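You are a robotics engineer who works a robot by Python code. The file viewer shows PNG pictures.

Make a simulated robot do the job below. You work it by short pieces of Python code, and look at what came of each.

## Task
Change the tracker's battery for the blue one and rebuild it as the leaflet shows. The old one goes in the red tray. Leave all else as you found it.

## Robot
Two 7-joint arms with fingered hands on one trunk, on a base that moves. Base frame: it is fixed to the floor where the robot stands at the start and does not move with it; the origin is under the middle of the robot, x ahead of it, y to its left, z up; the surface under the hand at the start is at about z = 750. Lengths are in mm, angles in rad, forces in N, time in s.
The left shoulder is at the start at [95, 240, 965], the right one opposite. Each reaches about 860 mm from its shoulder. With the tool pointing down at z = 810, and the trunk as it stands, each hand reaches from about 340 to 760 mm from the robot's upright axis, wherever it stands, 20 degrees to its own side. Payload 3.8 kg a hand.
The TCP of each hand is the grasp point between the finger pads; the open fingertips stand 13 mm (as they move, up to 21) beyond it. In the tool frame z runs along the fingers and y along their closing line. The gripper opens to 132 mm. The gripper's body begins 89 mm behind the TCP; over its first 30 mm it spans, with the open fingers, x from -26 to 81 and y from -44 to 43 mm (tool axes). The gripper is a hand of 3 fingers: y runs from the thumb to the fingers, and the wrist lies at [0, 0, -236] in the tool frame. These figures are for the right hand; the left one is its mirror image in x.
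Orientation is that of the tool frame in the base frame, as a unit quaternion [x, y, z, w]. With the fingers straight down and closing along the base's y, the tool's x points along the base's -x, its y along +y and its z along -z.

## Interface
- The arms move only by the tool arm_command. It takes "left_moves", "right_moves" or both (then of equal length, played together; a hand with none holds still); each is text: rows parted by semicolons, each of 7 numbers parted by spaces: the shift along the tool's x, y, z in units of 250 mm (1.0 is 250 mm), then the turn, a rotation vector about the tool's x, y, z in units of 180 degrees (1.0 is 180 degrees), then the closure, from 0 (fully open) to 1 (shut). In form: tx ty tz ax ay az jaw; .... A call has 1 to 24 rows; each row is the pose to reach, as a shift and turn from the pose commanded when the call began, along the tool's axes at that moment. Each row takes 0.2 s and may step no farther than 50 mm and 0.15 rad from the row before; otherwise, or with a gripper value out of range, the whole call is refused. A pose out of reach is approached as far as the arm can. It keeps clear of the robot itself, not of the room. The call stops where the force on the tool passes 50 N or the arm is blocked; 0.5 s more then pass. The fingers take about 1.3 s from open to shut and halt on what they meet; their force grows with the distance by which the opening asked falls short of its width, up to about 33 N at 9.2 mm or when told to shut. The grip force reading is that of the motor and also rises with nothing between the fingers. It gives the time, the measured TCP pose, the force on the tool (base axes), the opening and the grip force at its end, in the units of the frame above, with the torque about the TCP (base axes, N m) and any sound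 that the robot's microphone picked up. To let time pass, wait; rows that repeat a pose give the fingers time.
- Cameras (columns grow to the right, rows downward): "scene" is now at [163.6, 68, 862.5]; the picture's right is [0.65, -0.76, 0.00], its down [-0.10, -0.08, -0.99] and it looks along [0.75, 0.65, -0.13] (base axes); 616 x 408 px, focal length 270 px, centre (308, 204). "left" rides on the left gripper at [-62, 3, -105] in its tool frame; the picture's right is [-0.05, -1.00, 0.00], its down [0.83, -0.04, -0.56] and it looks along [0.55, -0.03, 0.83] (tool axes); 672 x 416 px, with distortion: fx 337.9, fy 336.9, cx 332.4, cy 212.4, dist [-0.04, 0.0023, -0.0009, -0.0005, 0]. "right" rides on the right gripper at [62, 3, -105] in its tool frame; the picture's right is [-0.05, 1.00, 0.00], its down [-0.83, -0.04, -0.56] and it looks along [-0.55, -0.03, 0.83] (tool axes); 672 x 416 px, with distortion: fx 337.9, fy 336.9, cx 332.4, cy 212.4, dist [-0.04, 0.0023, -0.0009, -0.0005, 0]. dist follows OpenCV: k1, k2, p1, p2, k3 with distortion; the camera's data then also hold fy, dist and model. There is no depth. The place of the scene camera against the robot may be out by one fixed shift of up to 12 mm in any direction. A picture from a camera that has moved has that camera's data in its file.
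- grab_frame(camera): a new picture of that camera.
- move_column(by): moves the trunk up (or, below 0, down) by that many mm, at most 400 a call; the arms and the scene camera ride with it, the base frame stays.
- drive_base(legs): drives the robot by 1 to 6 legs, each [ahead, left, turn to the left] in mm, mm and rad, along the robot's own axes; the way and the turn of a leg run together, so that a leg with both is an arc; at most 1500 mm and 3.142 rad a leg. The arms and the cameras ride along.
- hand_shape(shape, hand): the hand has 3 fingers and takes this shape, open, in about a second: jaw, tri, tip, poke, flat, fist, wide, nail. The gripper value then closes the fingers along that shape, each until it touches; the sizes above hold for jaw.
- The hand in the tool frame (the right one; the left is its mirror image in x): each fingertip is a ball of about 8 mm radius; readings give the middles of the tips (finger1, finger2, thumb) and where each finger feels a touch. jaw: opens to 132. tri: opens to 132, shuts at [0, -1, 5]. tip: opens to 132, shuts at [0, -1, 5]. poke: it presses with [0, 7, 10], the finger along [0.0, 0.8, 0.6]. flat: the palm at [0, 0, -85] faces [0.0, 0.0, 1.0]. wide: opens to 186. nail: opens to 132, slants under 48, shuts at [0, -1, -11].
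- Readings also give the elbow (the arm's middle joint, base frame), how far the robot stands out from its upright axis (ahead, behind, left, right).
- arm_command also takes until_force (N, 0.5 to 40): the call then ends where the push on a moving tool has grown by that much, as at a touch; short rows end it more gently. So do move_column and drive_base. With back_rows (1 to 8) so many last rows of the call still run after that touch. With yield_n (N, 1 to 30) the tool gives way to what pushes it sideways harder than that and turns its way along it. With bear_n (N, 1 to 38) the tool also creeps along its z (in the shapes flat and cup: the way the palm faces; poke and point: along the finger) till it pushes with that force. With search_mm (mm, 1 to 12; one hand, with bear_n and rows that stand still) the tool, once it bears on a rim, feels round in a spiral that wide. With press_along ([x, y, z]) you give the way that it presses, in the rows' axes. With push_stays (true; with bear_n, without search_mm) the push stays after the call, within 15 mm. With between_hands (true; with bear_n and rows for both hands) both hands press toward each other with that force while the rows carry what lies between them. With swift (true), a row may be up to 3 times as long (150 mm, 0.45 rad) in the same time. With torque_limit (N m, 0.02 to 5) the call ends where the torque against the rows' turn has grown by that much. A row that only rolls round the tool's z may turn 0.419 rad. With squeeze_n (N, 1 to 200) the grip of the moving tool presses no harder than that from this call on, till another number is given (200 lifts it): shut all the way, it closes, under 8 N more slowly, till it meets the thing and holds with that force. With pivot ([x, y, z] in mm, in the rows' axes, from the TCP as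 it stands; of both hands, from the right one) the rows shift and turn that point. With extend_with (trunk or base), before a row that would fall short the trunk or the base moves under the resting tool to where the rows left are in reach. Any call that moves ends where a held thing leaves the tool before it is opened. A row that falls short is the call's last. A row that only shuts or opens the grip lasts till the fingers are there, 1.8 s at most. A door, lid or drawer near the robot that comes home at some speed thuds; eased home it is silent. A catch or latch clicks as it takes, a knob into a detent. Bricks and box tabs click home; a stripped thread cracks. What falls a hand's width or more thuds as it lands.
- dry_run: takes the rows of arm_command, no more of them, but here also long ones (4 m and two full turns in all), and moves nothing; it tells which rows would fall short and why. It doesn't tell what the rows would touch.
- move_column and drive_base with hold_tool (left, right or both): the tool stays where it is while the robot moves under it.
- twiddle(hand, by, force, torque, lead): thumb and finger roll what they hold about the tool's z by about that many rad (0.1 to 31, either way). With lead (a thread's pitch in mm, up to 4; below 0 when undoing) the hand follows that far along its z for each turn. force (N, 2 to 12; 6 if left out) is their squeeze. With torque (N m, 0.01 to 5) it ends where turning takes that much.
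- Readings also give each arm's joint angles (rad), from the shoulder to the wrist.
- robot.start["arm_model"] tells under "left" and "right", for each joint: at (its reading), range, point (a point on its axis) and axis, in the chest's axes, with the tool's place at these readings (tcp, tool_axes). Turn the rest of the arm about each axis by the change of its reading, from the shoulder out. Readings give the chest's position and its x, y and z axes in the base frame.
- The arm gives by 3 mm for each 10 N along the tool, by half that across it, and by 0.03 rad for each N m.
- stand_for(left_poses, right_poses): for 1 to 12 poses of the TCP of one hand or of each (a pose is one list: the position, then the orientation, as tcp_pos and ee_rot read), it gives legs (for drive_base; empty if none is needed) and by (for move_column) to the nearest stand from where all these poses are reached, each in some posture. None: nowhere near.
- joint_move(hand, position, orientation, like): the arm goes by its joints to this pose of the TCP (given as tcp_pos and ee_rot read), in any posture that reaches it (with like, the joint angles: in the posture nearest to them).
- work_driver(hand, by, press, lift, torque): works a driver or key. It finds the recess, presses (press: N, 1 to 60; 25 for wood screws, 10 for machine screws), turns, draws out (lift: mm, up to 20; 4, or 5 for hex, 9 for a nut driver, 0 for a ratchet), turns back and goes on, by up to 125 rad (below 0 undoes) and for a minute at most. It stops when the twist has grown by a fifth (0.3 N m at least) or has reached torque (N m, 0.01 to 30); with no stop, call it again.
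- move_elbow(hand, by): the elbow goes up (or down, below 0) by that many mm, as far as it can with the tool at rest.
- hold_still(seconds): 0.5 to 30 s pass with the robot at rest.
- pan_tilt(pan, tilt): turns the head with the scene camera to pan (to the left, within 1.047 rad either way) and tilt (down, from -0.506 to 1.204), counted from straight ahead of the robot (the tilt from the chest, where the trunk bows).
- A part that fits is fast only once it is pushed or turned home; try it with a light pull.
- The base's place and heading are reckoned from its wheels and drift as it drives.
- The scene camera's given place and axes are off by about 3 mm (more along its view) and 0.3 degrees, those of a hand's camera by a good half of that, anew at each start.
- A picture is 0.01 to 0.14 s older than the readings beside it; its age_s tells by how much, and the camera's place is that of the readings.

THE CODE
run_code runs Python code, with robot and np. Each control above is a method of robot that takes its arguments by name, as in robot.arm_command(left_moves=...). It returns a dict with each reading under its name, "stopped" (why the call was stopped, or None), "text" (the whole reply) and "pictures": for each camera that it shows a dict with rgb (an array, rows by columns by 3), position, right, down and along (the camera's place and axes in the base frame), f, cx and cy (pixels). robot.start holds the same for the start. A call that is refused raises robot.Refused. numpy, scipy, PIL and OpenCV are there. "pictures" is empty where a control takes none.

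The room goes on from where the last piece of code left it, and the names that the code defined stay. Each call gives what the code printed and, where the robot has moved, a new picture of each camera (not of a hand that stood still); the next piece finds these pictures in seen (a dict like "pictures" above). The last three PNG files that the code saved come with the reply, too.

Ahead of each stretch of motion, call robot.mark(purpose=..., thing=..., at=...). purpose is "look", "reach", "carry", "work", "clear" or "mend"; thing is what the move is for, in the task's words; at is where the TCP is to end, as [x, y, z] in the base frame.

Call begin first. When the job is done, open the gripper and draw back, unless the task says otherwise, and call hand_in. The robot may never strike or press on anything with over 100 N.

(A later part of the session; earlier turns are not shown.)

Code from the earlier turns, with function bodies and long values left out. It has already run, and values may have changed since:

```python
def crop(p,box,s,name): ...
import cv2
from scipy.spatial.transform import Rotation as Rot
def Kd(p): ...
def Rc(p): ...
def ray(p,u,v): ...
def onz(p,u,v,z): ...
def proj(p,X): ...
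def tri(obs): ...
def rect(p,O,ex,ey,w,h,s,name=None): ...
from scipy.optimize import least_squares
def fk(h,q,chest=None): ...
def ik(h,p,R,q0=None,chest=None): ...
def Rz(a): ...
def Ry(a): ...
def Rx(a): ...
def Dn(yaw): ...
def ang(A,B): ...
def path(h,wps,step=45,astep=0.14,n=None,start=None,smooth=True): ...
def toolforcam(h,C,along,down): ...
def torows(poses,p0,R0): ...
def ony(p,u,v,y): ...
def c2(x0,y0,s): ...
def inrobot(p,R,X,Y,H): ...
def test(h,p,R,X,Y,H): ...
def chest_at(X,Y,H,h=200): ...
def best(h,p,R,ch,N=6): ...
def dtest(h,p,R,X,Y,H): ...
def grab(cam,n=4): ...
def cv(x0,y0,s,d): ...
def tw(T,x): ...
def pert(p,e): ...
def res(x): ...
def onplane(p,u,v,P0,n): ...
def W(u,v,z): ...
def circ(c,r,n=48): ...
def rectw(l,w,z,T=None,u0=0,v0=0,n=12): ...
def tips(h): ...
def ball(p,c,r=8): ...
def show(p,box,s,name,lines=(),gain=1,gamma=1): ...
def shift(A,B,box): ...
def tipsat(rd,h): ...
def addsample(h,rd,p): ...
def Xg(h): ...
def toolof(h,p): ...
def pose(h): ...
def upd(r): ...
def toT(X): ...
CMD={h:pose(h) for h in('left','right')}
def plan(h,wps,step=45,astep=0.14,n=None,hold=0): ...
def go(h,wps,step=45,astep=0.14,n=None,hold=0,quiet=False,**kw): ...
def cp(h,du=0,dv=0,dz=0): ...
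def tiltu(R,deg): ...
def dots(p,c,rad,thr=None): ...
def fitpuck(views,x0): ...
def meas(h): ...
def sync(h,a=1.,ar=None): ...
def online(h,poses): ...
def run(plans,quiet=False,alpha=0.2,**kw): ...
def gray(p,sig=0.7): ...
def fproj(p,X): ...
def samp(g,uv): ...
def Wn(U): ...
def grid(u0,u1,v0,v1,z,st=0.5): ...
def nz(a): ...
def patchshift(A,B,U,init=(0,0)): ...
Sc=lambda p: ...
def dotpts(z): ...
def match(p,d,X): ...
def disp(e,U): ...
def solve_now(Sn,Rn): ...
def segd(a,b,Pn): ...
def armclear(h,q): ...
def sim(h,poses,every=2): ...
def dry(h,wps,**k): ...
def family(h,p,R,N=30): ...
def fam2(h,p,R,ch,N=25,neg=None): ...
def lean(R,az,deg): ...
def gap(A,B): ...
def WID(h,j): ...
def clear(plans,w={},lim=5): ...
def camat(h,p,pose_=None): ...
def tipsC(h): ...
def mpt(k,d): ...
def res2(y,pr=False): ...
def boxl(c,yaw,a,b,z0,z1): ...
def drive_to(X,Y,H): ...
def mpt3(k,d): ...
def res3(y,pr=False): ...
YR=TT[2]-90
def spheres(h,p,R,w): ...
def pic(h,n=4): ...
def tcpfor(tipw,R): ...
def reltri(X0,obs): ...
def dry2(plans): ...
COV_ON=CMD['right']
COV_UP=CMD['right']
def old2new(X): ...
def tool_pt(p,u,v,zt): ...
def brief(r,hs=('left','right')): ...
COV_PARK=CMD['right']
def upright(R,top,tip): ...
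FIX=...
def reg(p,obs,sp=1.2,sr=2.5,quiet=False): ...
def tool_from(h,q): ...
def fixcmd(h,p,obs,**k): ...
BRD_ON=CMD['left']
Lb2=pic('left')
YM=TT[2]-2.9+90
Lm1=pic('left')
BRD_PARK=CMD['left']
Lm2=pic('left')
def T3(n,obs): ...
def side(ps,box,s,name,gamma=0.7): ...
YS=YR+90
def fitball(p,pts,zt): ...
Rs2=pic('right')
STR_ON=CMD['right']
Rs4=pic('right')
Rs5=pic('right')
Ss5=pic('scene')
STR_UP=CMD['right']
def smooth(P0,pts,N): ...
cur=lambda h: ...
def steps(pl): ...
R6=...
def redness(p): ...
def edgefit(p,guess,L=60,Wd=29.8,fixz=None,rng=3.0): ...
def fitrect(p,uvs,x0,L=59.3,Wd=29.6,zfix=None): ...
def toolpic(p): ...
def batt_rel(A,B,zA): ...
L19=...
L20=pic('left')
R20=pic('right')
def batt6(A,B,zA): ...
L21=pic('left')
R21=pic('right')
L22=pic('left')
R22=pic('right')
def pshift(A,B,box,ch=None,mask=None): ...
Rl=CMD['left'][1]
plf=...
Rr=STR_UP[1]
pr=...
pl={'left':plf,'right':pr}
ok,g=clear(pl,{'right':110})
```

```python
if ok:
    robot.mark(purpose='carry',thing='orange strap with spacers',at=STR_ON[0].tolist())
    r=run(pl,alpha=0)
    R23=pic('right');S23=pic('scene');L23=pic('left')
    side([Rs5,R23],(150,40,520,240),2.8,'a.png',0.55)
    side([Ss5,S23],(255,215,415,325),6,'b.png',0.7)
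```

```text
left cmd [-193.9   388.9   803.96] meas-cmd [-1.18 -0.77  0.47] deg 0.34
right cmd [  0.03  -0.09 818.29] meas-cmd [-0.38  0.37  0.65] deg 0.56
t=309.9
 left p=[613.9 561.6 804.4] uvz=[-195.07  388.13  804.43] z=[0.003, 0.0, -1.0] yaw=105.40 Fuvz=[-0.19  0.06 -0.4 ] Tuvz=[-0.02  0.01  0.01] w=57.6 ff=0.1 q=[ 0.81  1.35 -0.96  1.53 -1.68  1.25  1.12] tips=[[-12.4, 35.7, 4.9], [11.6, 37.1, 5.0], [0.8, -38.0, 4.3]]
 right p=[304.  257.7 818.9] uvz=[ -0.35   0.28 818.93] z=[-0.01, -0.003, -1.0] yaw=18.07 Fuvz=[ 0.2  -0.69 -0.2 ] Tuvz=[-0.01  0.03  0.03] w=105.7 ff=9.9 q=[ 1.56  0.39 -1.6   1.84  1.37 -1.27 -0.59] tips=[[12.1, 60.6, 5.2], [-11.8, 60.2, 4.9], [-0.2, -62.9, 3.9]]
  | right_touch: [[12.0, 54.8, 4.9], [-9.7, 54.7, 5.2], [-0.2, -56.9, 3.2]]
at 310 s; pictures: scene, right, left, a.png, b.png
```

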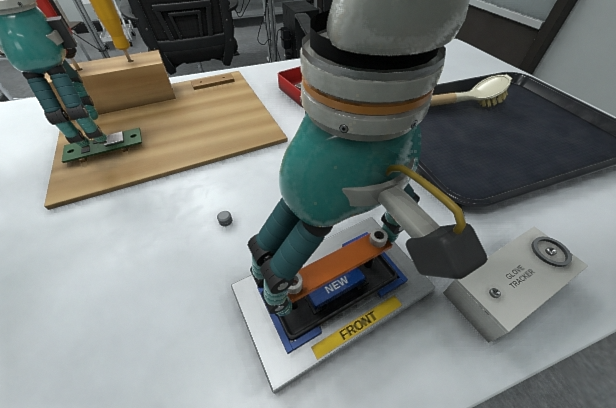

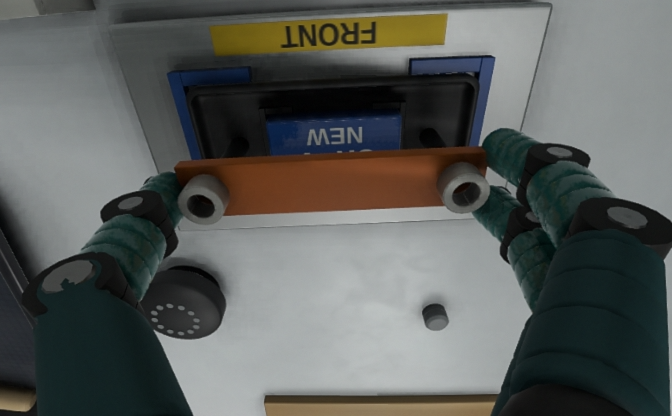

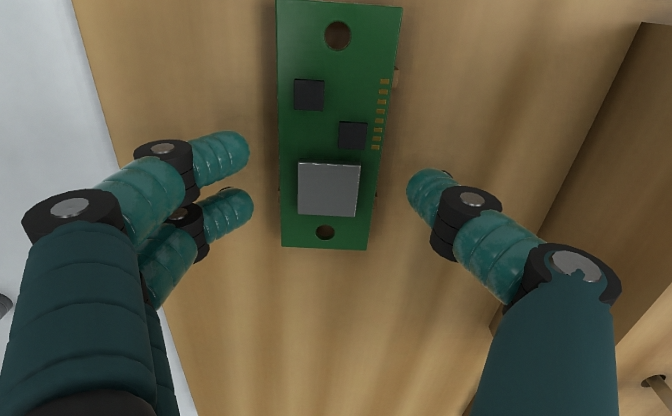

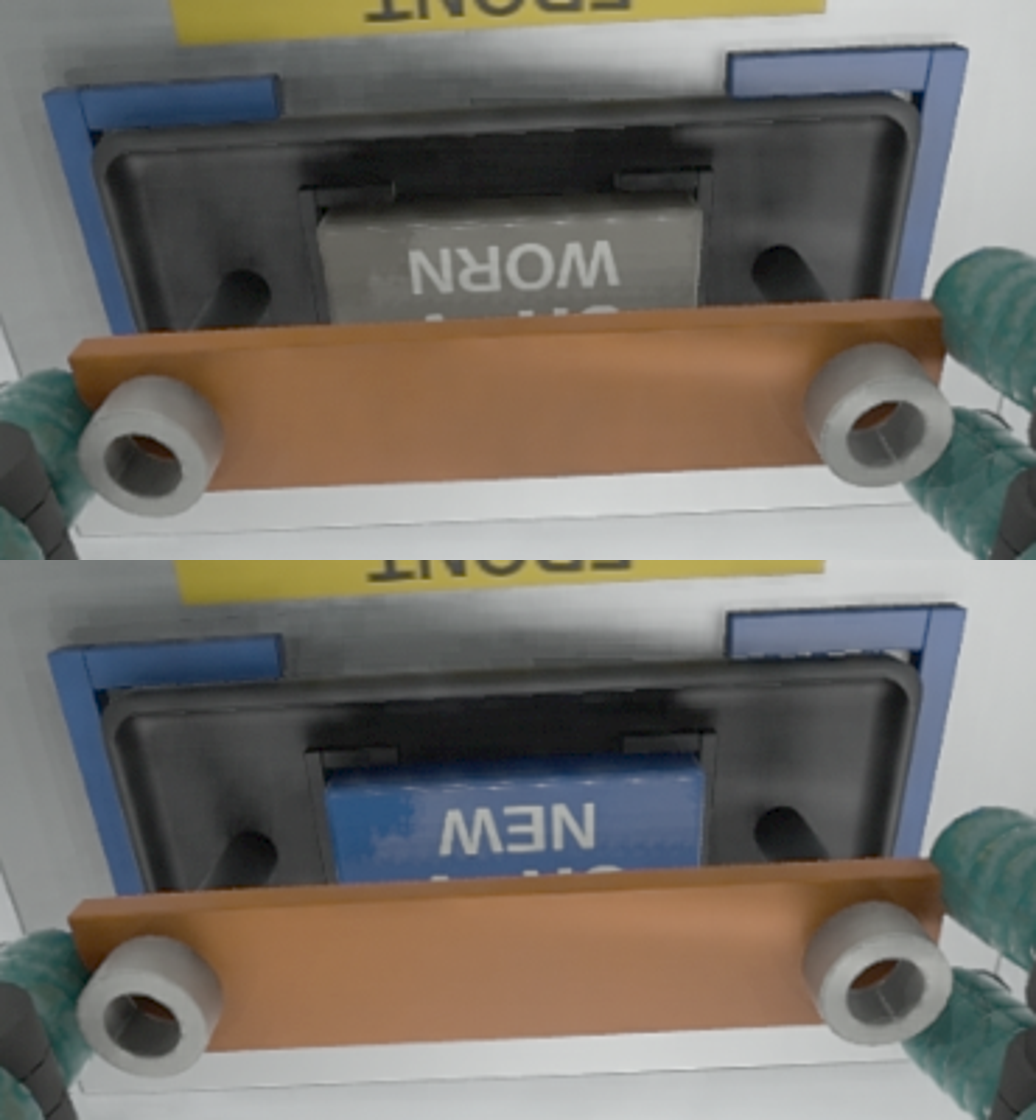

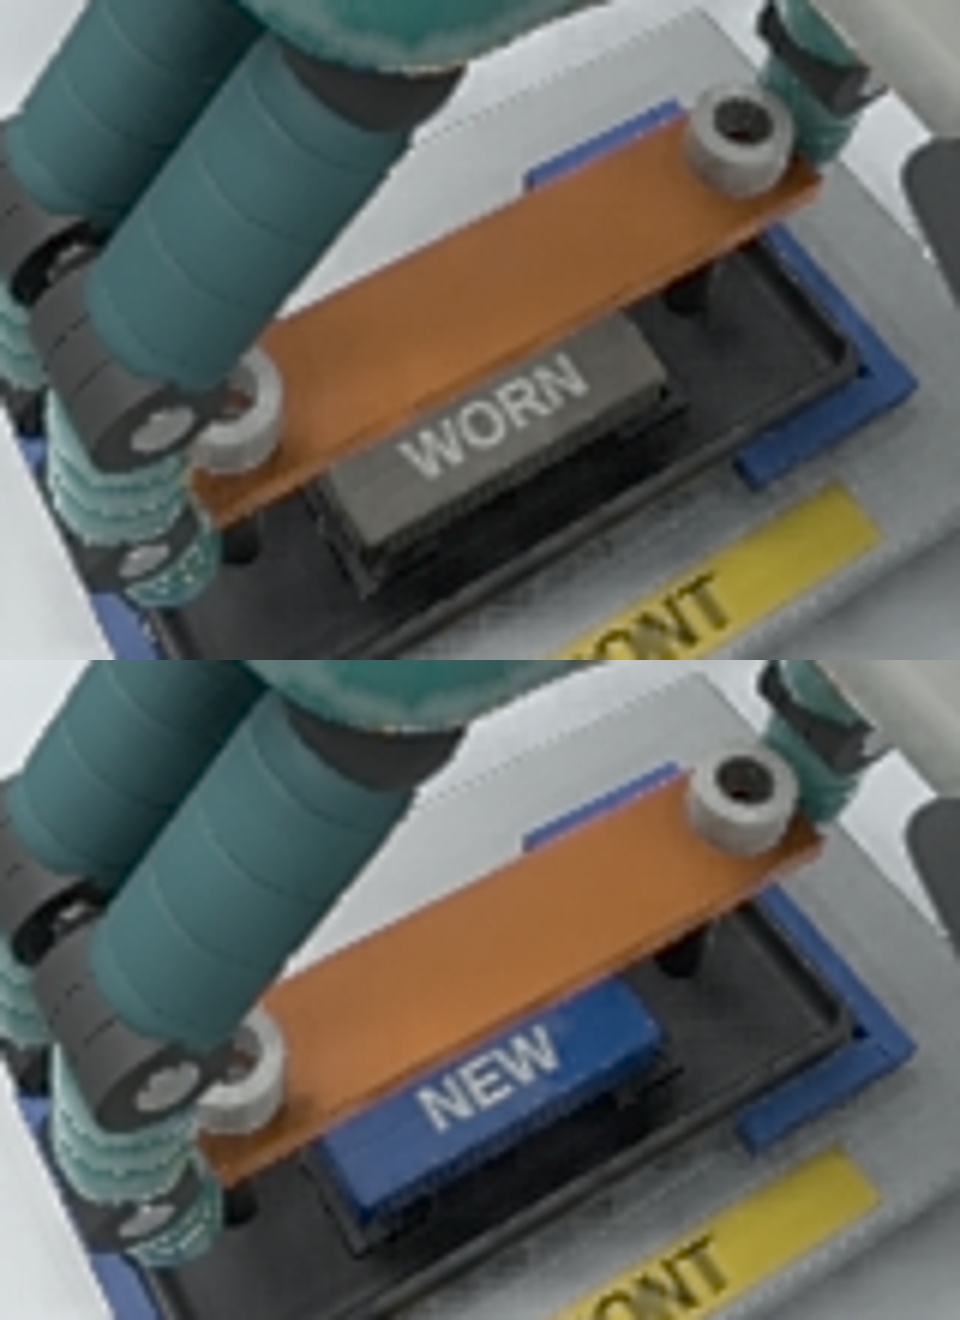

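```python
def patch(u,v,z,hu=6,hv=6,d=0.4): return np.array([(a,b,z) for a in np.arange(u-hu,u+hu+.01,d) for b in np.arange(v-hv,v+hv+.01,d)])
def gray(p): return cv2.GaussianBlur((p['rgb'].astype(float).mean(2)/255)**0.6,(0,0),0.8)
def relpose(A,B,feats,quiet=False,sr=3):
    "register B so that feats (patches in tracker frame) lie where they lie in A"
    obs={}
    for f in feats:
        d,e,uv=patchshift(A,B,patch(*f));obs[tuple(f[:3])]=proj(B,W(*f[:3]))[0]+d
        if not quiet: print(f[:3],d.round(2),round(e,3))
    return reg(B,obs,sp=3,sr=sr,quiet=quiet)
CR=[(-71,-35,769.1),(71,-35,769.1),(-50,-41,762.8,5,4),(50,-41,762.8,5,4),(-50,-52,762.8,5,3),(50,-52,762.8,5,3),(-37,-34,769.1,4,3),(37,-34,769.1,4,3)]
A=reg(Rs5,{'blFR':c2(150,40,6)(93,205),'lbBR':c2(150,40,6)(386,99),'blFL':c2(330,30,6.5)(1078,180),'lbBL':c2(330,30,6.5)(746,94),'lbFL':(447.3,13.5),'lbFR':(208.3,26)})
A4=relpose(A,Rs4,CR,quiet=True)
for nm,P_,uv in(('R',A4,c2(165,150,10)(366,555)),('L',A4,c2(415,135,10)(513,593))): print('post top in Rs4',nm,toT(onz(P_,*uv,806.2)))
print('tool Rs4',toT(tool_from('right',A4)[0]),'Rs5',toT(tool_from('right',A)[0]))
TR=[(-60,-24,773.5,3.5,3.5),(60,-24,773.5,3.5,3.5),(-33,-19,771.7,3,2.5),(33,-19,771.7,3,2.5),(-45,-2,768,6,5),(45,-2,768,6,5)]
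Bt=relpose(A,R23,TR);Bc=relpose(A,R23,CR)
print('tool vs tracker',toT(tool_from('right',Bt)[0]),'vs cradle',toT(tool_from('right',Bc)[0]))
for nm,q in(('Rs4',A4),('Rs5',A),('now/tracker',Bt),('now/cradle',Bc)):
    t,R=tool_from('right',q)
    sp=[toT(t+R@tool_pt(A4|{'tool':tool_from('right',A4)},*uv,-6.3)) for uv in (c2(165,150,10)(362,557),c2(415,135,10)(514,597))]
    print(nm,np.round(sp,2).tolist())
```

```text
reg [ 0.57 -0.28  0.    1.38  0.39  1.91] cam shift uvz [-0.58 -0.2  -0.16] max px 1.00
post top in Rs4 R [ 47.49   0.04 806.2 ]
post top in Rs4 L [-45.98  -0.27 806.2 ]
tool Rs4 [ -0.22  -0.74 801.59] Rs5 [ -0.72  -0.78 817.52]
(-60, -24, 773.5) [-1.36  2.71] 0.034
(60, -24, 773.5) [0.97 3.14] 0.044
(-33, -19, 771.7) [-0.8  2.9] 0.017
(33, -19, 771.7) [0.26 2.97] 0.012
(-45, -2, 768) [-0.58  2.27] 0.013
(45, -2, 768) [0.51 2.35] 0.016
reg [ 0.16 -0.87 -1.18  0.18 -0.85  1.18] cam shift uvz [-0.22 -1.37  0.5 ] max px 0.22
(-71, -35, 769.1) [-2.56  1.71] 0.001
(71, -35, 769.1) [-0.39  2.04] 0.015
(-50, -41, 762.8) [-2.41  1.93] 0.002
(50, -41, 762.8) [-0.97  1.9 ] 0.005
(-50, -52, 762.8) [-2.45  2.22] 0.003
(50, -52, 762.8) [-0.67  2.48] 0.036
(-37, -34, 769.1) [-2.04  1.85] 0.005
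(37, -34, 769.1) [-1.04  2.04] 0.108
reg [ 0.69 -0.38 -0.96  0.25 -0.37  0.82] cam shift uvz [-0.72 -0.82  0.59] max px 0.18
tool vs tracker [ -0.1   -1.48 818.78] vs cradle [ -0.66  -0.93 818.86]
Rs4 [[46.84, -0.9, 807.86], [-45.3, -1.16, 807.93]]
Rs5 [[46.34, -0.96, 823.72], [-45.79, -1.17, 823.91]]
now/tracker [[46.95, -1.67, 825.07], [-45.18, -1.88, 825.08]]
now/cradle [[46.39, -1.09, 825.15], [-45.74, -1.35, 825.18]]
at 310 s; pictures: none, as the robot has not moved
```

```python
fa=c2(165,150,10);fb=c2(415,135,10)
show(Rs4,(140,0,540,260),3,'a.png',[[W(*FIX[k])] for k in FIX],gamma=0.6)
CR2=CR+[(-37,34,769.1,4,1.5)]
A4=reg(Rs4,{'poR':fa(366,555),'poL':fb(513,593),'blFR':(147.8,81.7),'blFL':(514.0,64.0),'blBR':fa(296,777),'lbFR':(194.7,29.5),'lbFL':(461.6,15.3),'lbBR':(200.7,63.0),'lbBL':(457.3,50.5)})
print(toT(tool_from('right',A4)[0]))
TR4=[(-60,-24,773.5,3.5,3.5),(60,-24,773.5,3.5,3.5),(-33,-19.5,771.7,3,2),(33,-19.5,771.7,3,2),(-45.7,-4.5,768,5,2),(45.7,-4.5,768,5,2)]
t4,R4=tool_from('right',A4);A4['tool']=(t4,R4)
SPT=[tool_pt(A4,*uv,toT(t4)[2]-806.8) for uv in (fa(362,557),fb(514,597))]
for nm,P_ in(('Rs4',Rs4),('Rs5',Rs5),('now',R23)):
    q=relpose(A4,P_,TR4,quiet=True,sr=1.5);t,R=tool_from('right',q)
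    print(nm,toT(t),np.round([toT(t+R@(s+[0,0,12])) for s in SPT],2).tolist())
```

```text
reg [ 0.81  0.61  0.04  4.33 -0.88  0.06] cam shift uvz [-0.78  0.57  0.31] max px 1.73
[ -0.76  -0.45 800.29]
Rs4 [ -0.74  -0.57 800.36] [[46.2, -0.85, 794.83], [-45.73, -1.17, 794.9]]
Rs5 [ -0.88  -0.73 816.96] [[46.06, -1.02, 811.44], [-45.87, -1.32, 811.51]]
now [ -0.19  -1.37 818.2 ] [[46.75, -1.63, 812.71], [-45.19, -1.98, 812.72]]
at 310 s; pictures: a.png
```

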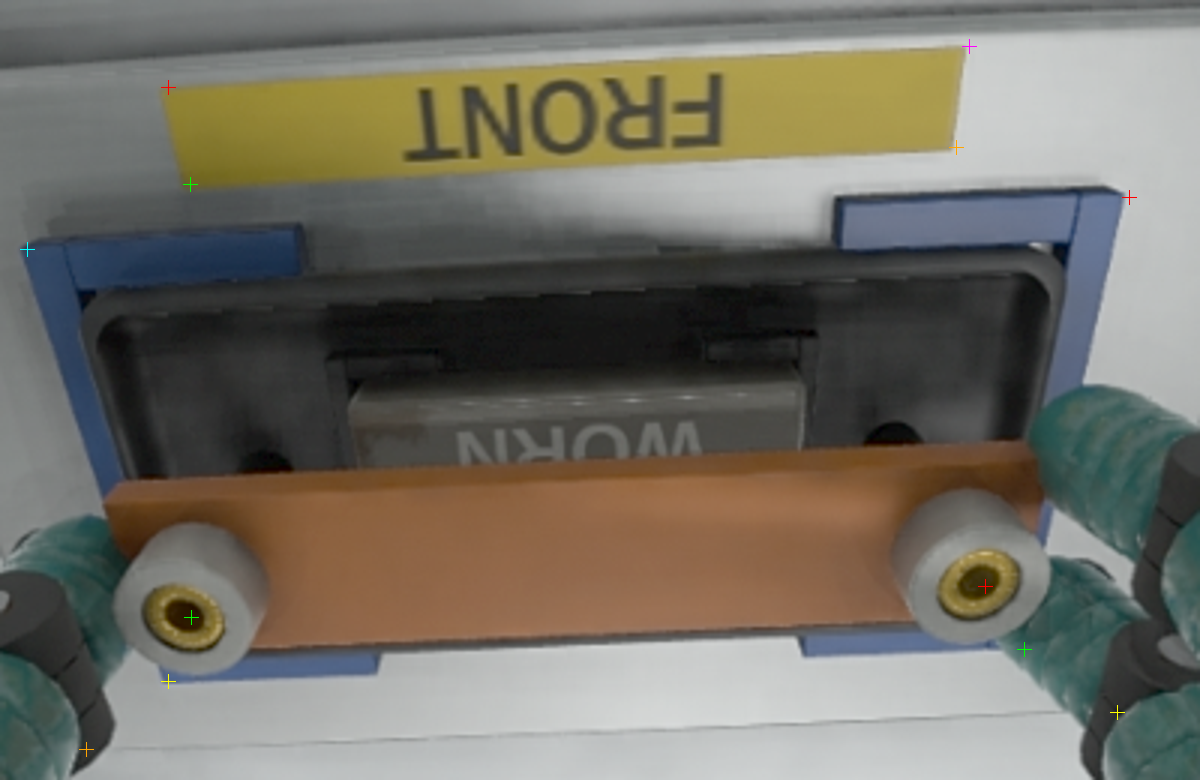

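```python
def strapoff(P_):
    q=relpose(A4,P_,TR4,quiet=True,sr=1.5);t,R=tool_from('right',q)
    d=np.array([toT(t+R@(s+[0,0,12])) for s in SPT])-np.array([[46.2,-0.85,0],[-45.73,-1.17,0]]);print('tool',toT(t),'offsets R,L',d.round(2).tolist());return d
r=go('right',[(cp('right',-0.6,0.85,-1.5),CMD['right'][1],1.0)],n=2,alpha=0)
R24=pic('right');d=strapoff(R24)
```

```text
right cmd [ -0.57   0.76 816.79] meas-cmd [0.24 0.4  0.74] deg 0.56
t=310.8
 right p=[304.9 257.9 817.5] uvz=[ -0.33   1.16 817.53] z=[-0.01, -0.002, -1.0] yaw=17.99 Fuvz=[ 0.7  -0.43  0.3 ] Tuvz=[0.02 0.02 0.  ] w=105.7 ff=10.1 q=[ 1.56  0.39 -1.6   1.83  1.37 -1.27 -0.6 ] tips=[[12.1, 60.6, 5.2], [-11.8, 60.2, 4.9], [-0.2, -62.9, 3.9]]
  | right_touch: [[11.9, 55.6, 5.2], [-10.0, 54.6, 5.4], [0.1, -56.8, 2.6]]
tool [ -0.32  -0.17 816.56] offsets R,L [[0.42, 0.38, 811.05], [0.41, 0.43, 811.09]]
at 311 s; pictures: scene
```

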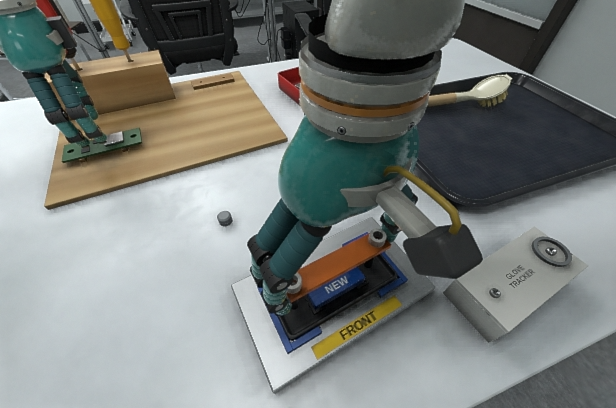

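```python
robot.mark(purpose='work',thing='orange strap onto the posts',at=STR_ON[0].tolist())
r=go('right',[(cp('right',-0.45,-0.25,-0.7),CMD['right'][1],1.0),(cp('right',-0.45,-0.25,-4.7),CMD['right'][1],1.0)],step=1,alpha=0,until_force=2)
R25=pic('right');d=strapoff(R25)
print(pshift(Rs5,R25,(188,178,228,215),ch=(1,0,-1)),pshift(Rs5,R25,(440,165,480,200),ch=(1,0,-1)))
side([R24,R25],(150,100,520,240),3.3,'a.png',0.6)
```

```text
right cmd [ -1.02   0.51 812.09] meas-cmd [0.06 0.34 0.42] deg 0.56
t=312.1
 right p=[304.4 258.4 812.5] uvz=[ -0.96   0.85 812.51] z=[-0.01, -0.002, -1.0] yaw=18.01 Fuvz=[ 0.73 -0.34 -0.9 ] Tuvz=[0.01 0.03 0.02] w=105.5 ff=9.9 q=[ 1.55  0.38 -1.61  1.83  1.36 -1.26 -0.59] tips=[[12.1, 60.6, 5.2], [-11.8, 60.2, 4.9], [-0.2, -62.9, 3.9]]
  | right_touch: [[12.4, 55.0, 4.8], [-10.5, 54.3, 5.2], [-0.7, -56.2, 3.1]]
tool [ -1.1   -0.32 811.94] offsets R,L [[-0.36, 0.18, 806.42], [-0.37, 0.33, 806.48]]
(array([-0.67, -0.16]), np.float64(0.015)) (array([-0.05, -0.97]), np.float64(0.025))
at 312 s; pictures: scene, right, a.png
```

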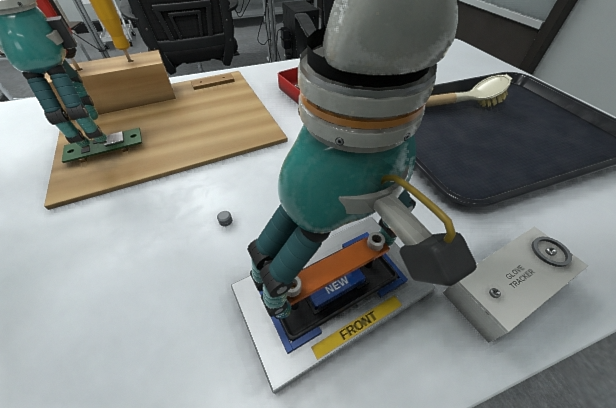

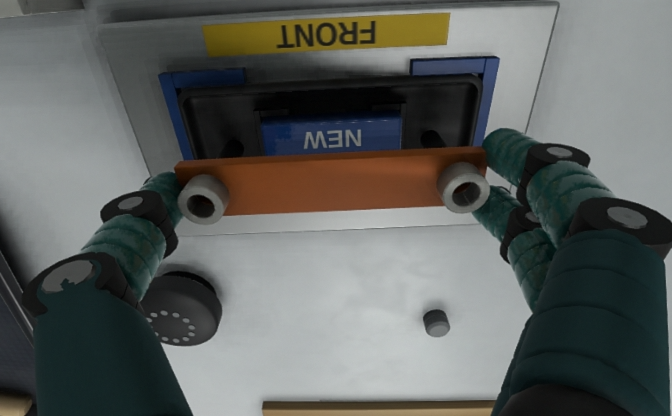

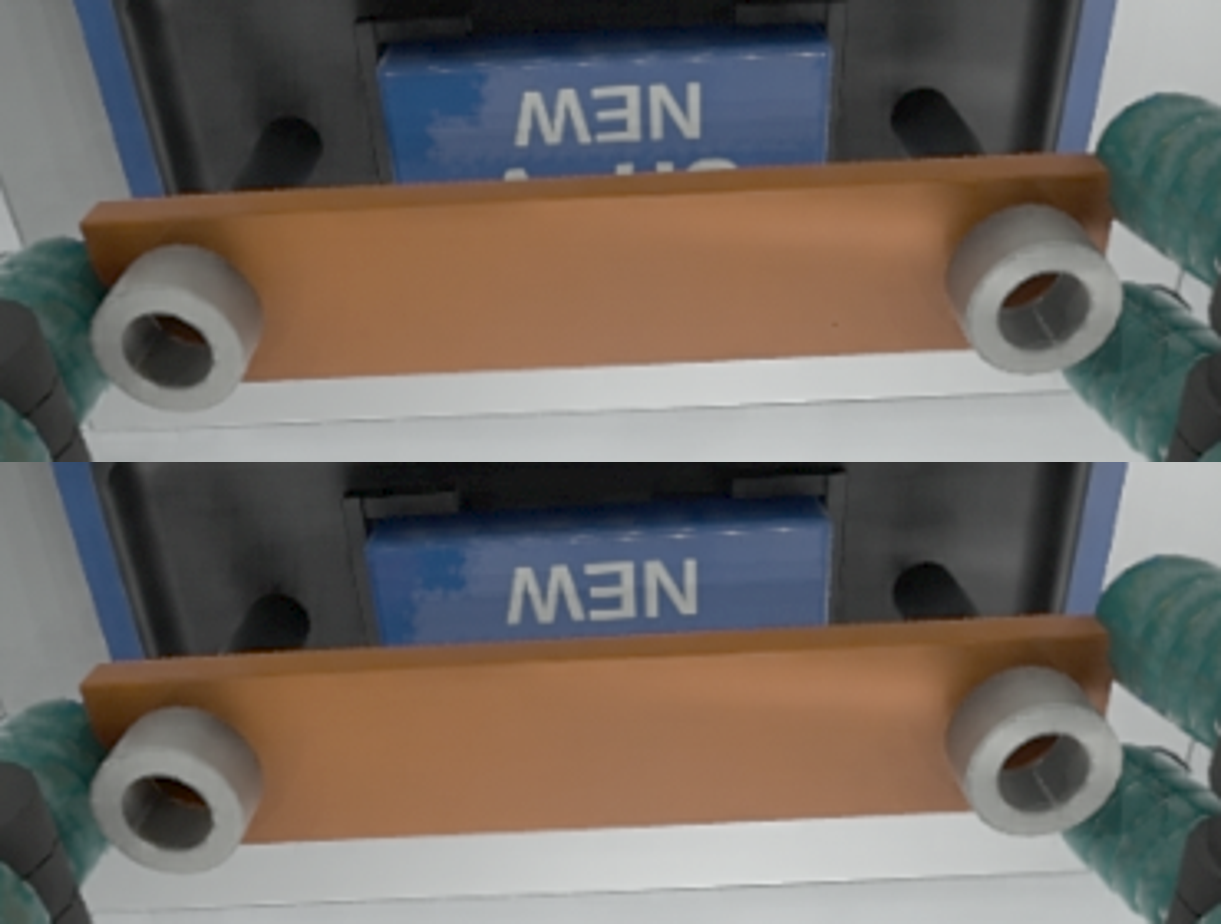

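```python
r=go('right',[(cp('right',0.3,0,-0.8),CMD['right'][1],1.0),(cp('right',0.3,0,-5),CMD['right'][1],1.0)],step=1.2,alpha=0,until_force=2)
R26=pic('right');d=strapoff(R26)
print(pshift(Rs5,R26,(188,178,228,192),ch=(1,0,-1)),pshift(Rs5,R26,(440,165,480,180),ch=(1,0,-1)))
side([R25,R26],(150,100,520,240),3.3,'a.png',0.6)
```

```text
right cmd [ -0.72   0.51 807.09] meas-cmd [ 0.08  0.93 -0.02] deg 0.50
t=313.4
 right p=[305.  258.3 807.1] uvz=[ -0.64   1.44 807.06] z=[-0.009, -0.003, -1.0] yaw=18.02 Fuvz=[-0.47 -0.16 -0.7 ] Tuvz=[-0.04 -0.02  0.  ] w=105.5 ff=10.2 q=[ 1.54  0.38 -1.61  1.82  1.35 -1.26 -0.6 ] tips=[[12.1, 60.6, 5.2], [-11.8, 60.2, 4.9], [-0.2, -62.9, 3.9]]
  | right_touch: [[11.8, 54.9, 5.2], [-9.7, 55.2, 4.6], [-0.2, -57.7, 2.6]]
tool [ -0.92  -0.24 806.9 ] offsets R,L [[-0.18, 0.27, 801.38], [-0.19, 0.39, 801.44]]
(array([-1.15, -0.71]), np.float64(0.008)) (array([-0.32, -0.67]), np.float64(0.009))
at 313 s; pictures: scene, right, a.png
```

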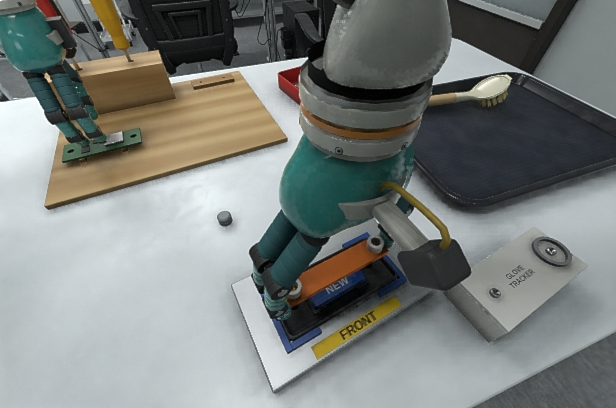

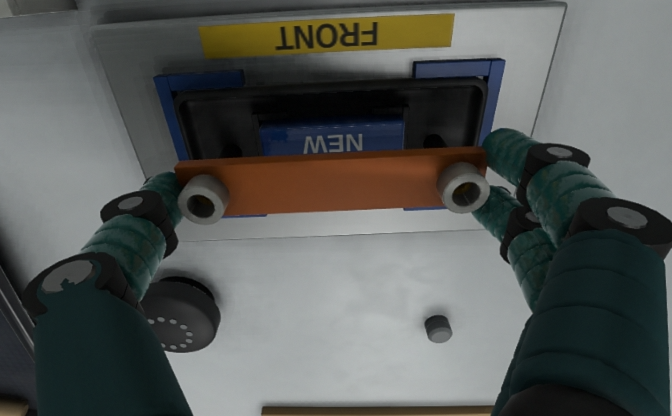

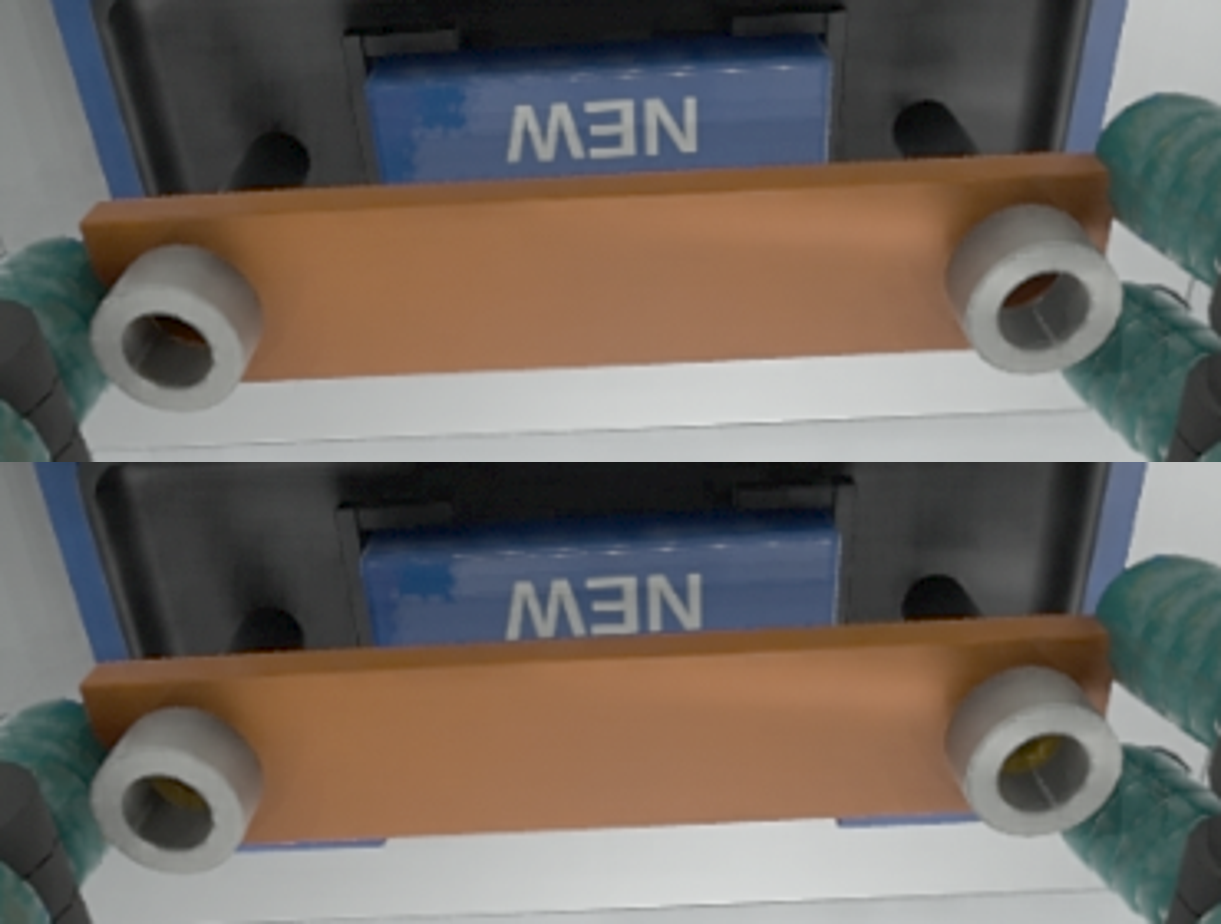

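```python
r=go('right',[(cp('right',0.1,-0.2,-20),CMD['right'][1],1.0)],step=3,alpha=0,until_force=3)
R27=pic('right')
side([Rs2,R27],(150,100,520,250),3.3,'a.png',0.6)
```

```text
right cmd [ -0.62   0.31 787.09] meas-cmd [-0.51  0.61  0.81] deg 0.51
t=315.1
 right p=[304.4 258.6 787.9] uvz=[ -1.13   0.92 787.89] z=[-0.009, -0.001, -1.0] yaw=18.01 Fuvz=[-0.75  1.6   1.5 ] Tuvz=[-0.   -0.01 -0.03] w=105.5 ff=10.2 q=[ 1.51  0.36 -1.64  1.79  1.31 -1.24 -0.6 ] tips=[[12.4, 60.7, 4.2], [-11.8, 60.2, 4.9], [-0.2, -62.9, 3.9]]
  | right_touch: [[11.6, 54.0, 5.1], [-10.5, 55.1, 5.0], [0.1, -57.5, 3.1]]
at 315 s; pictures: scene, right, a.png
```

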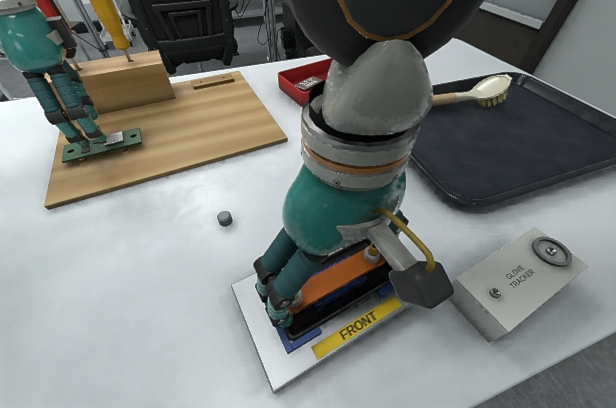

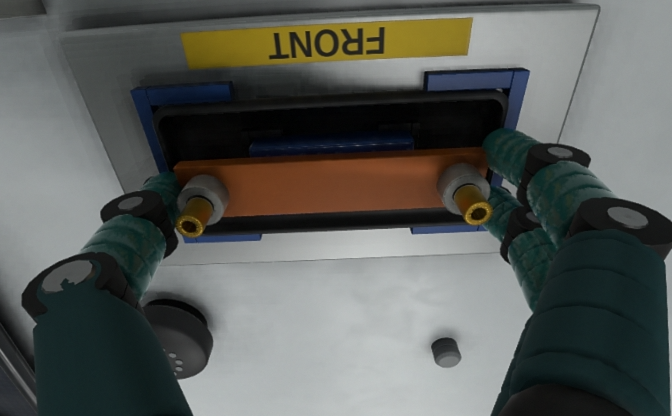

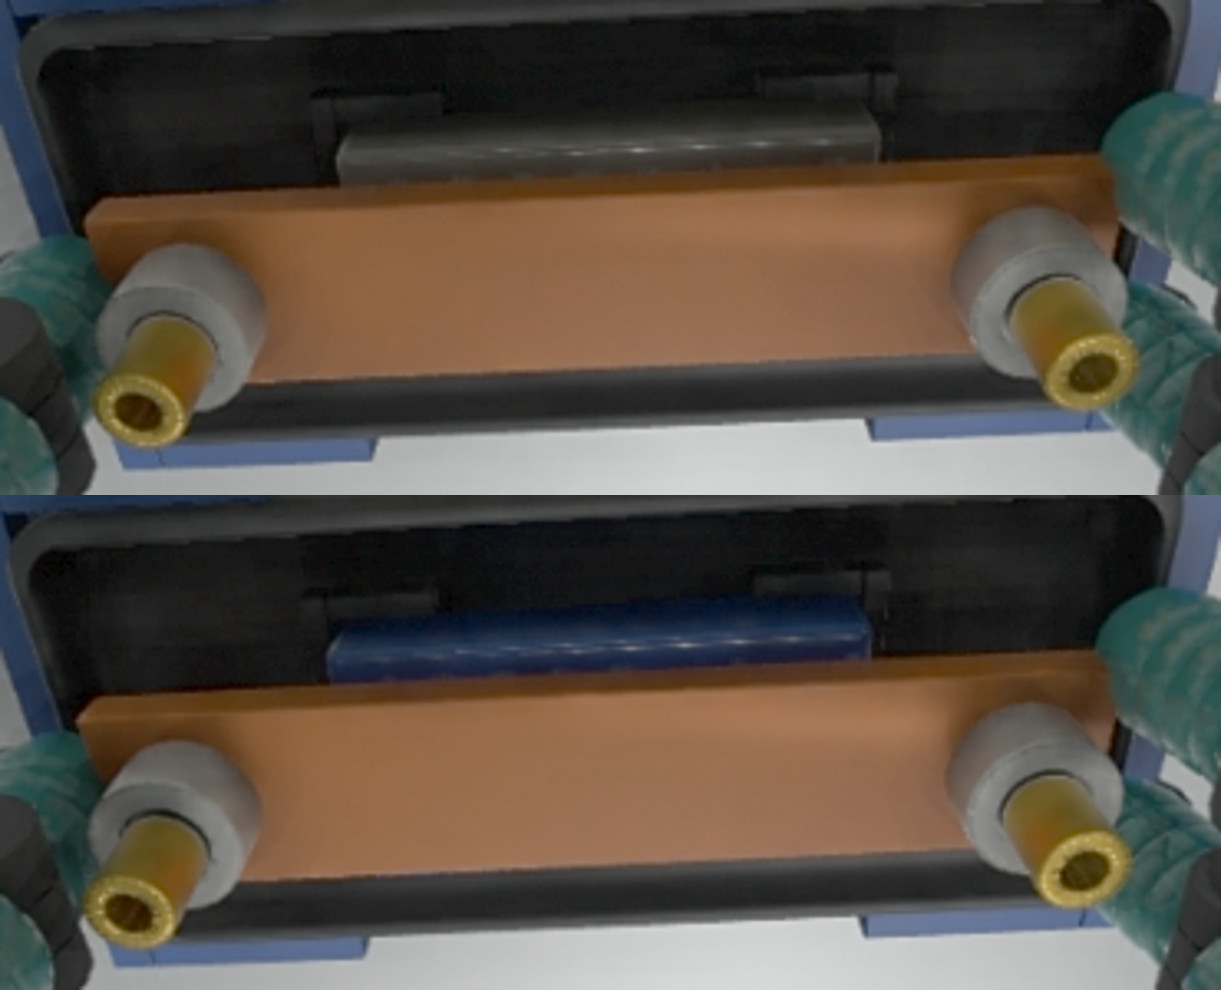

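```python
for nm in('Lb2','Lb3','Lm1','Lm2'):
    p=globals()[nm];print(nm,toT(p['tool'][0]) if 'tool' in p else None)
side([Lb2,Lm1,Lm2,L23],(255,0,425,330),2,'a.png',0.7)
def holes(p,guess,r=22):
    out=[]
    a=p['rgb'].astype(float);g=(a[...,1]-a[...,0])/(a.sum(2)+20)
    for u,v in guess:
        yy,xx=np.mgrid[max(v-r,0):v+r,u-r:u+r];m=g[yy,xx];lo,hi=np.percentile(m,[5,80]);w=np.clip((hi-m)/(hi-lo),0,1);w=np.clip((w-.3)/.4,0,1)
        out.append(np.array([(w*xx).sum(),(w*yy).sum()])/w.sum())
    return out
print(holes(L23,[(337,36),(325,233)],r=18))
```

```text
Lb2 [  0.     0.12 803.  ]
Lb3 [  0.     0.12 817.  ]
Lm1 [-193.93  389.02  774.16]
Lm2 [-193.87  388.81  773.94]
[array([337.11,  35.43]), array([324.71, 235.87])]
at 315 s; pictures: a.png
```

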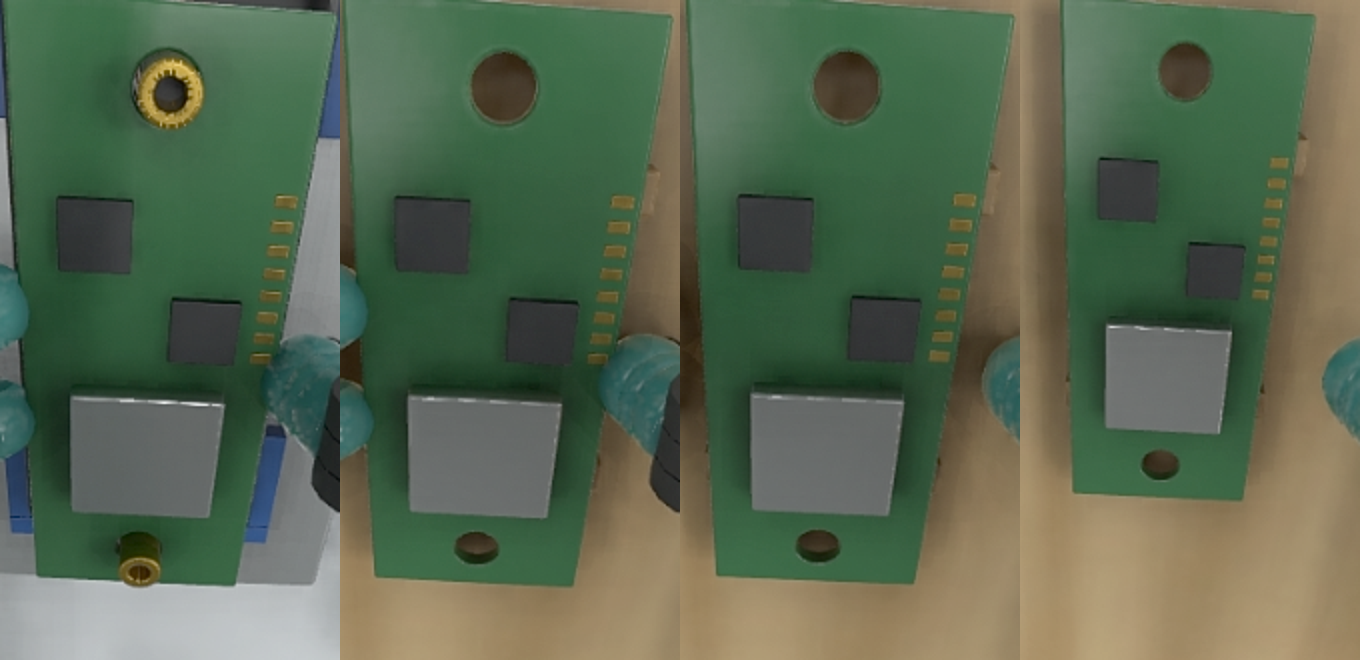

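```python
def rel6(A,B,zA,px,x0=(0,0,0,0,0,0),ch=(0,1,0),prior=0.02,sig=(3,1.5,0.9)):
    tA,RA=A['tool'];tB,RB=B['tool']
    X=np.array([tool_pt(A,u,v,zA) for u,v in px]);c=np.array([0,0,zA]);x=np.array(x0,float)+0.01
    for sg in sig:
        def g(p):
            a=np.log(p['rgb'].astype(float)@np.array(ch,float)+10);return cv2.GaussianBlur(a,(0,0),sg)-cv2.GaussianBlur(a,(0,0),12)
        a=nz(samp(g(A),px));gb=g(B)
        def f(x):
            Y=Rot.from_rotvec(np.radians(x[3:])).apply(X-c)+c+x[:3];return np.r_[nz(samp(gb,proj(B,tB+Y@RB.T)))-a,prior*np.sqrt(len(a))*x[3:5]]
        s=least_squares(f,x,x_scale=1);x=s.x
    return x,round(np.mean(s.fun**2),3)
PXB=np.array([(u,v) for u in np.arange(262,420,2.) for v in np.arange(12,286,2.) if u>264+v*0.045 and u<418-v*0.17 and not(195<v<262) and not (165<v<215 and u>378)])
print(rel6(Lm1,Lm2,4.8,PXB),rel6(Lm1,Lb2,4.8,PXB))
x,e=rel6(Lm1,L23,4.8,PXB,(0,0,30,0,0,0));print(x,e)
t,R=L23['tool'];print(toT(t),toT(CMD['left'][0]))
```

```text
(array([-0.1 , -0.4 ,  0.62, -0.31,  0.13,  0.06]), np.float64(0.056)) (array([-1.55, -0.08, -2.89,  1.61, -3.05, -0.99]), np.float64(0.89))
[ 1.07 -0.31 32.22 -0.07  0.3   0.27] 0.083
[-193.9   388.9   803.96] [-193.9   388.9   803.96]
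at 315 s; pictures: none, as the robot has not moved
```

```python
for nm,p,gs in(('Lm1',Lm1,[(337,44),(323,274)]),('Lm2',Lm2,[(338,44),(324,273)])):
    h=holes(p,gs,r=24);h[1]=holes(p,gs[1:],r=14)[0]
    for zt in(4,5,6,7): a,b=[tool_pt(p,*q,zt) for q in h];print(nm,zt,np.linalg.norm(a-b).round(2),((a+b)/2).round(2))
print(toT(COV_PARK[0]),toT(COV_ON[0]),toT(COV_UP[0]) if isinstance(COV_UP,tuple) else COV_UP)
Rr=CMD['right'][1]
pr=[(CMD['right'][0],Rr,0.08)]*2+smooth((CMD['right'][0],Rr,0.08),[(cp('right',0,0,42),Rr,0.08),(W(40,-20,850),Dn(YS-20),0.18),(COV_PARK[0]+[0,0,65],Dn(YR+8),0.4),(COV_PARK[0]+[0,0,40],COV_PARK[1],0.44)],18)
Rl=CMD['left'][1];pB=CMD['left'][0]+Rl@[0.7,-0.2,30.3]
plf=[cur('left')]*8+smooth(cur('left'),[(pB+[0,0,3],Rl,0.6)],9)+[(pB+[0,0,1],Rl,0.6),(pB,Rl,0.6),(pB,Rl,0.6)]
pl={'left':plf,'right':pr};steps(pl);ok,g=clear(pl);print(dry2(pl))
```

```text
Lm1 4 91.52 [-2.23  1.06  4.  ]
Lm1 5 92.36 [-1.69  1.04  5.  ]
Lm1 6 93.19 [-1.14  1.03  6.  ]
Lm1 7 94.03 [-0.6   1.01  7.  ]
Lm2 4 91.14 [-2.62  0.7   4.  ]
Lm2 5 91.97 [-2.08  0.68  5.  ]
Lm2 6 92.81 [-1.54  0.66  6.  ]
Lm2 7 93.64 [-1.    0.64  7.  ]
[170.   -89.97 777.39] [  0.47   0.06 803.03] [  0.61  -0.06 847.18]
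left 20 max step 4 mm 0.000 rad
right 20 max step 20 mm 0.141 rad
gaps [311, 311, 311, 311, 311, 312, 315, 322, 332, 345, 361, 379, 399, 417, 437, 458, 470, 471, 472, 473]
['every row is in reach']
True
at 315 s; pictures: scene
```

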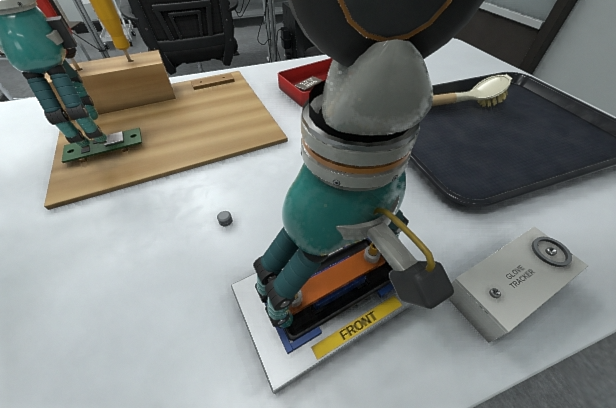

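```python
if ok:
    robot.mark(purpose='reach',thing='green board (right hand clears the strap, on to the cover)',at=pB.tolist())
    r=run(pl,alpha=0)
    L28=pic('left');R28=pic('right');S28=pic('scene')
    print(rel6(Lm1,L28,5,PXB))
    side([Lm2,L28],(215,0,465,330),2.5,'a.png',0.7)
    show(S28,(225,210,445,395),5.5,'b.png',gamma=0.7)
```

```text
left cmd [-193.13  389.09  773.66] meas-cmd [-1.06 -0.58 -0.78] deg 0.31
right cmd [170.   -89.97 817.39] meas-cmd [-0.46  0.02 -0.31] deg 0.44
t=320.4
 left p=[614.5 560.8 772.9] uvz=[-194.18  388.51  772.89] z=[0.002, -0.0, -1.0] yaw=105.36 Fuvz=[0.44 0.38 1.2 ] Tuvz=[-0.03 -0.   -0.01] w=52.1 ff=0.1 q=[ 0.79  1.3  -0.98  1.47 -1.71  1.2   1.11] tips=[[-11.2, 34.6, 5.5], [12.1, 34.3, 4.6], [0.6, -36.2, 4.2]]
 right p=[270.   68.4 817.1] uvz=[169.54 -89.95 817.08] z=[-0.009, 0.0, -1.0] yaw=-72.30 Fuvz=[ 0.03  0.41 -0.6 ] Tuvz=[ 0.02 -0.01  0.02] w=73.3 ff=0.1 q=[ 1.37  0.92 -1.52  1.99  1.33 -1.25  0.58] tips=[[12.3, 43.6, 4.9], [-12.0, 44.3, 5.5], [-0.2, -46.5, 4.1]]
  | left_touch: [[-12.7, 33.9, 15.0], -, -]
(array([ 1.56, -0.54,  0.69, -0.08,  0.18,  0.22]), np.float64(0.061))
at 320 s; pictures: scene, right, left, a.png, b.png
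```

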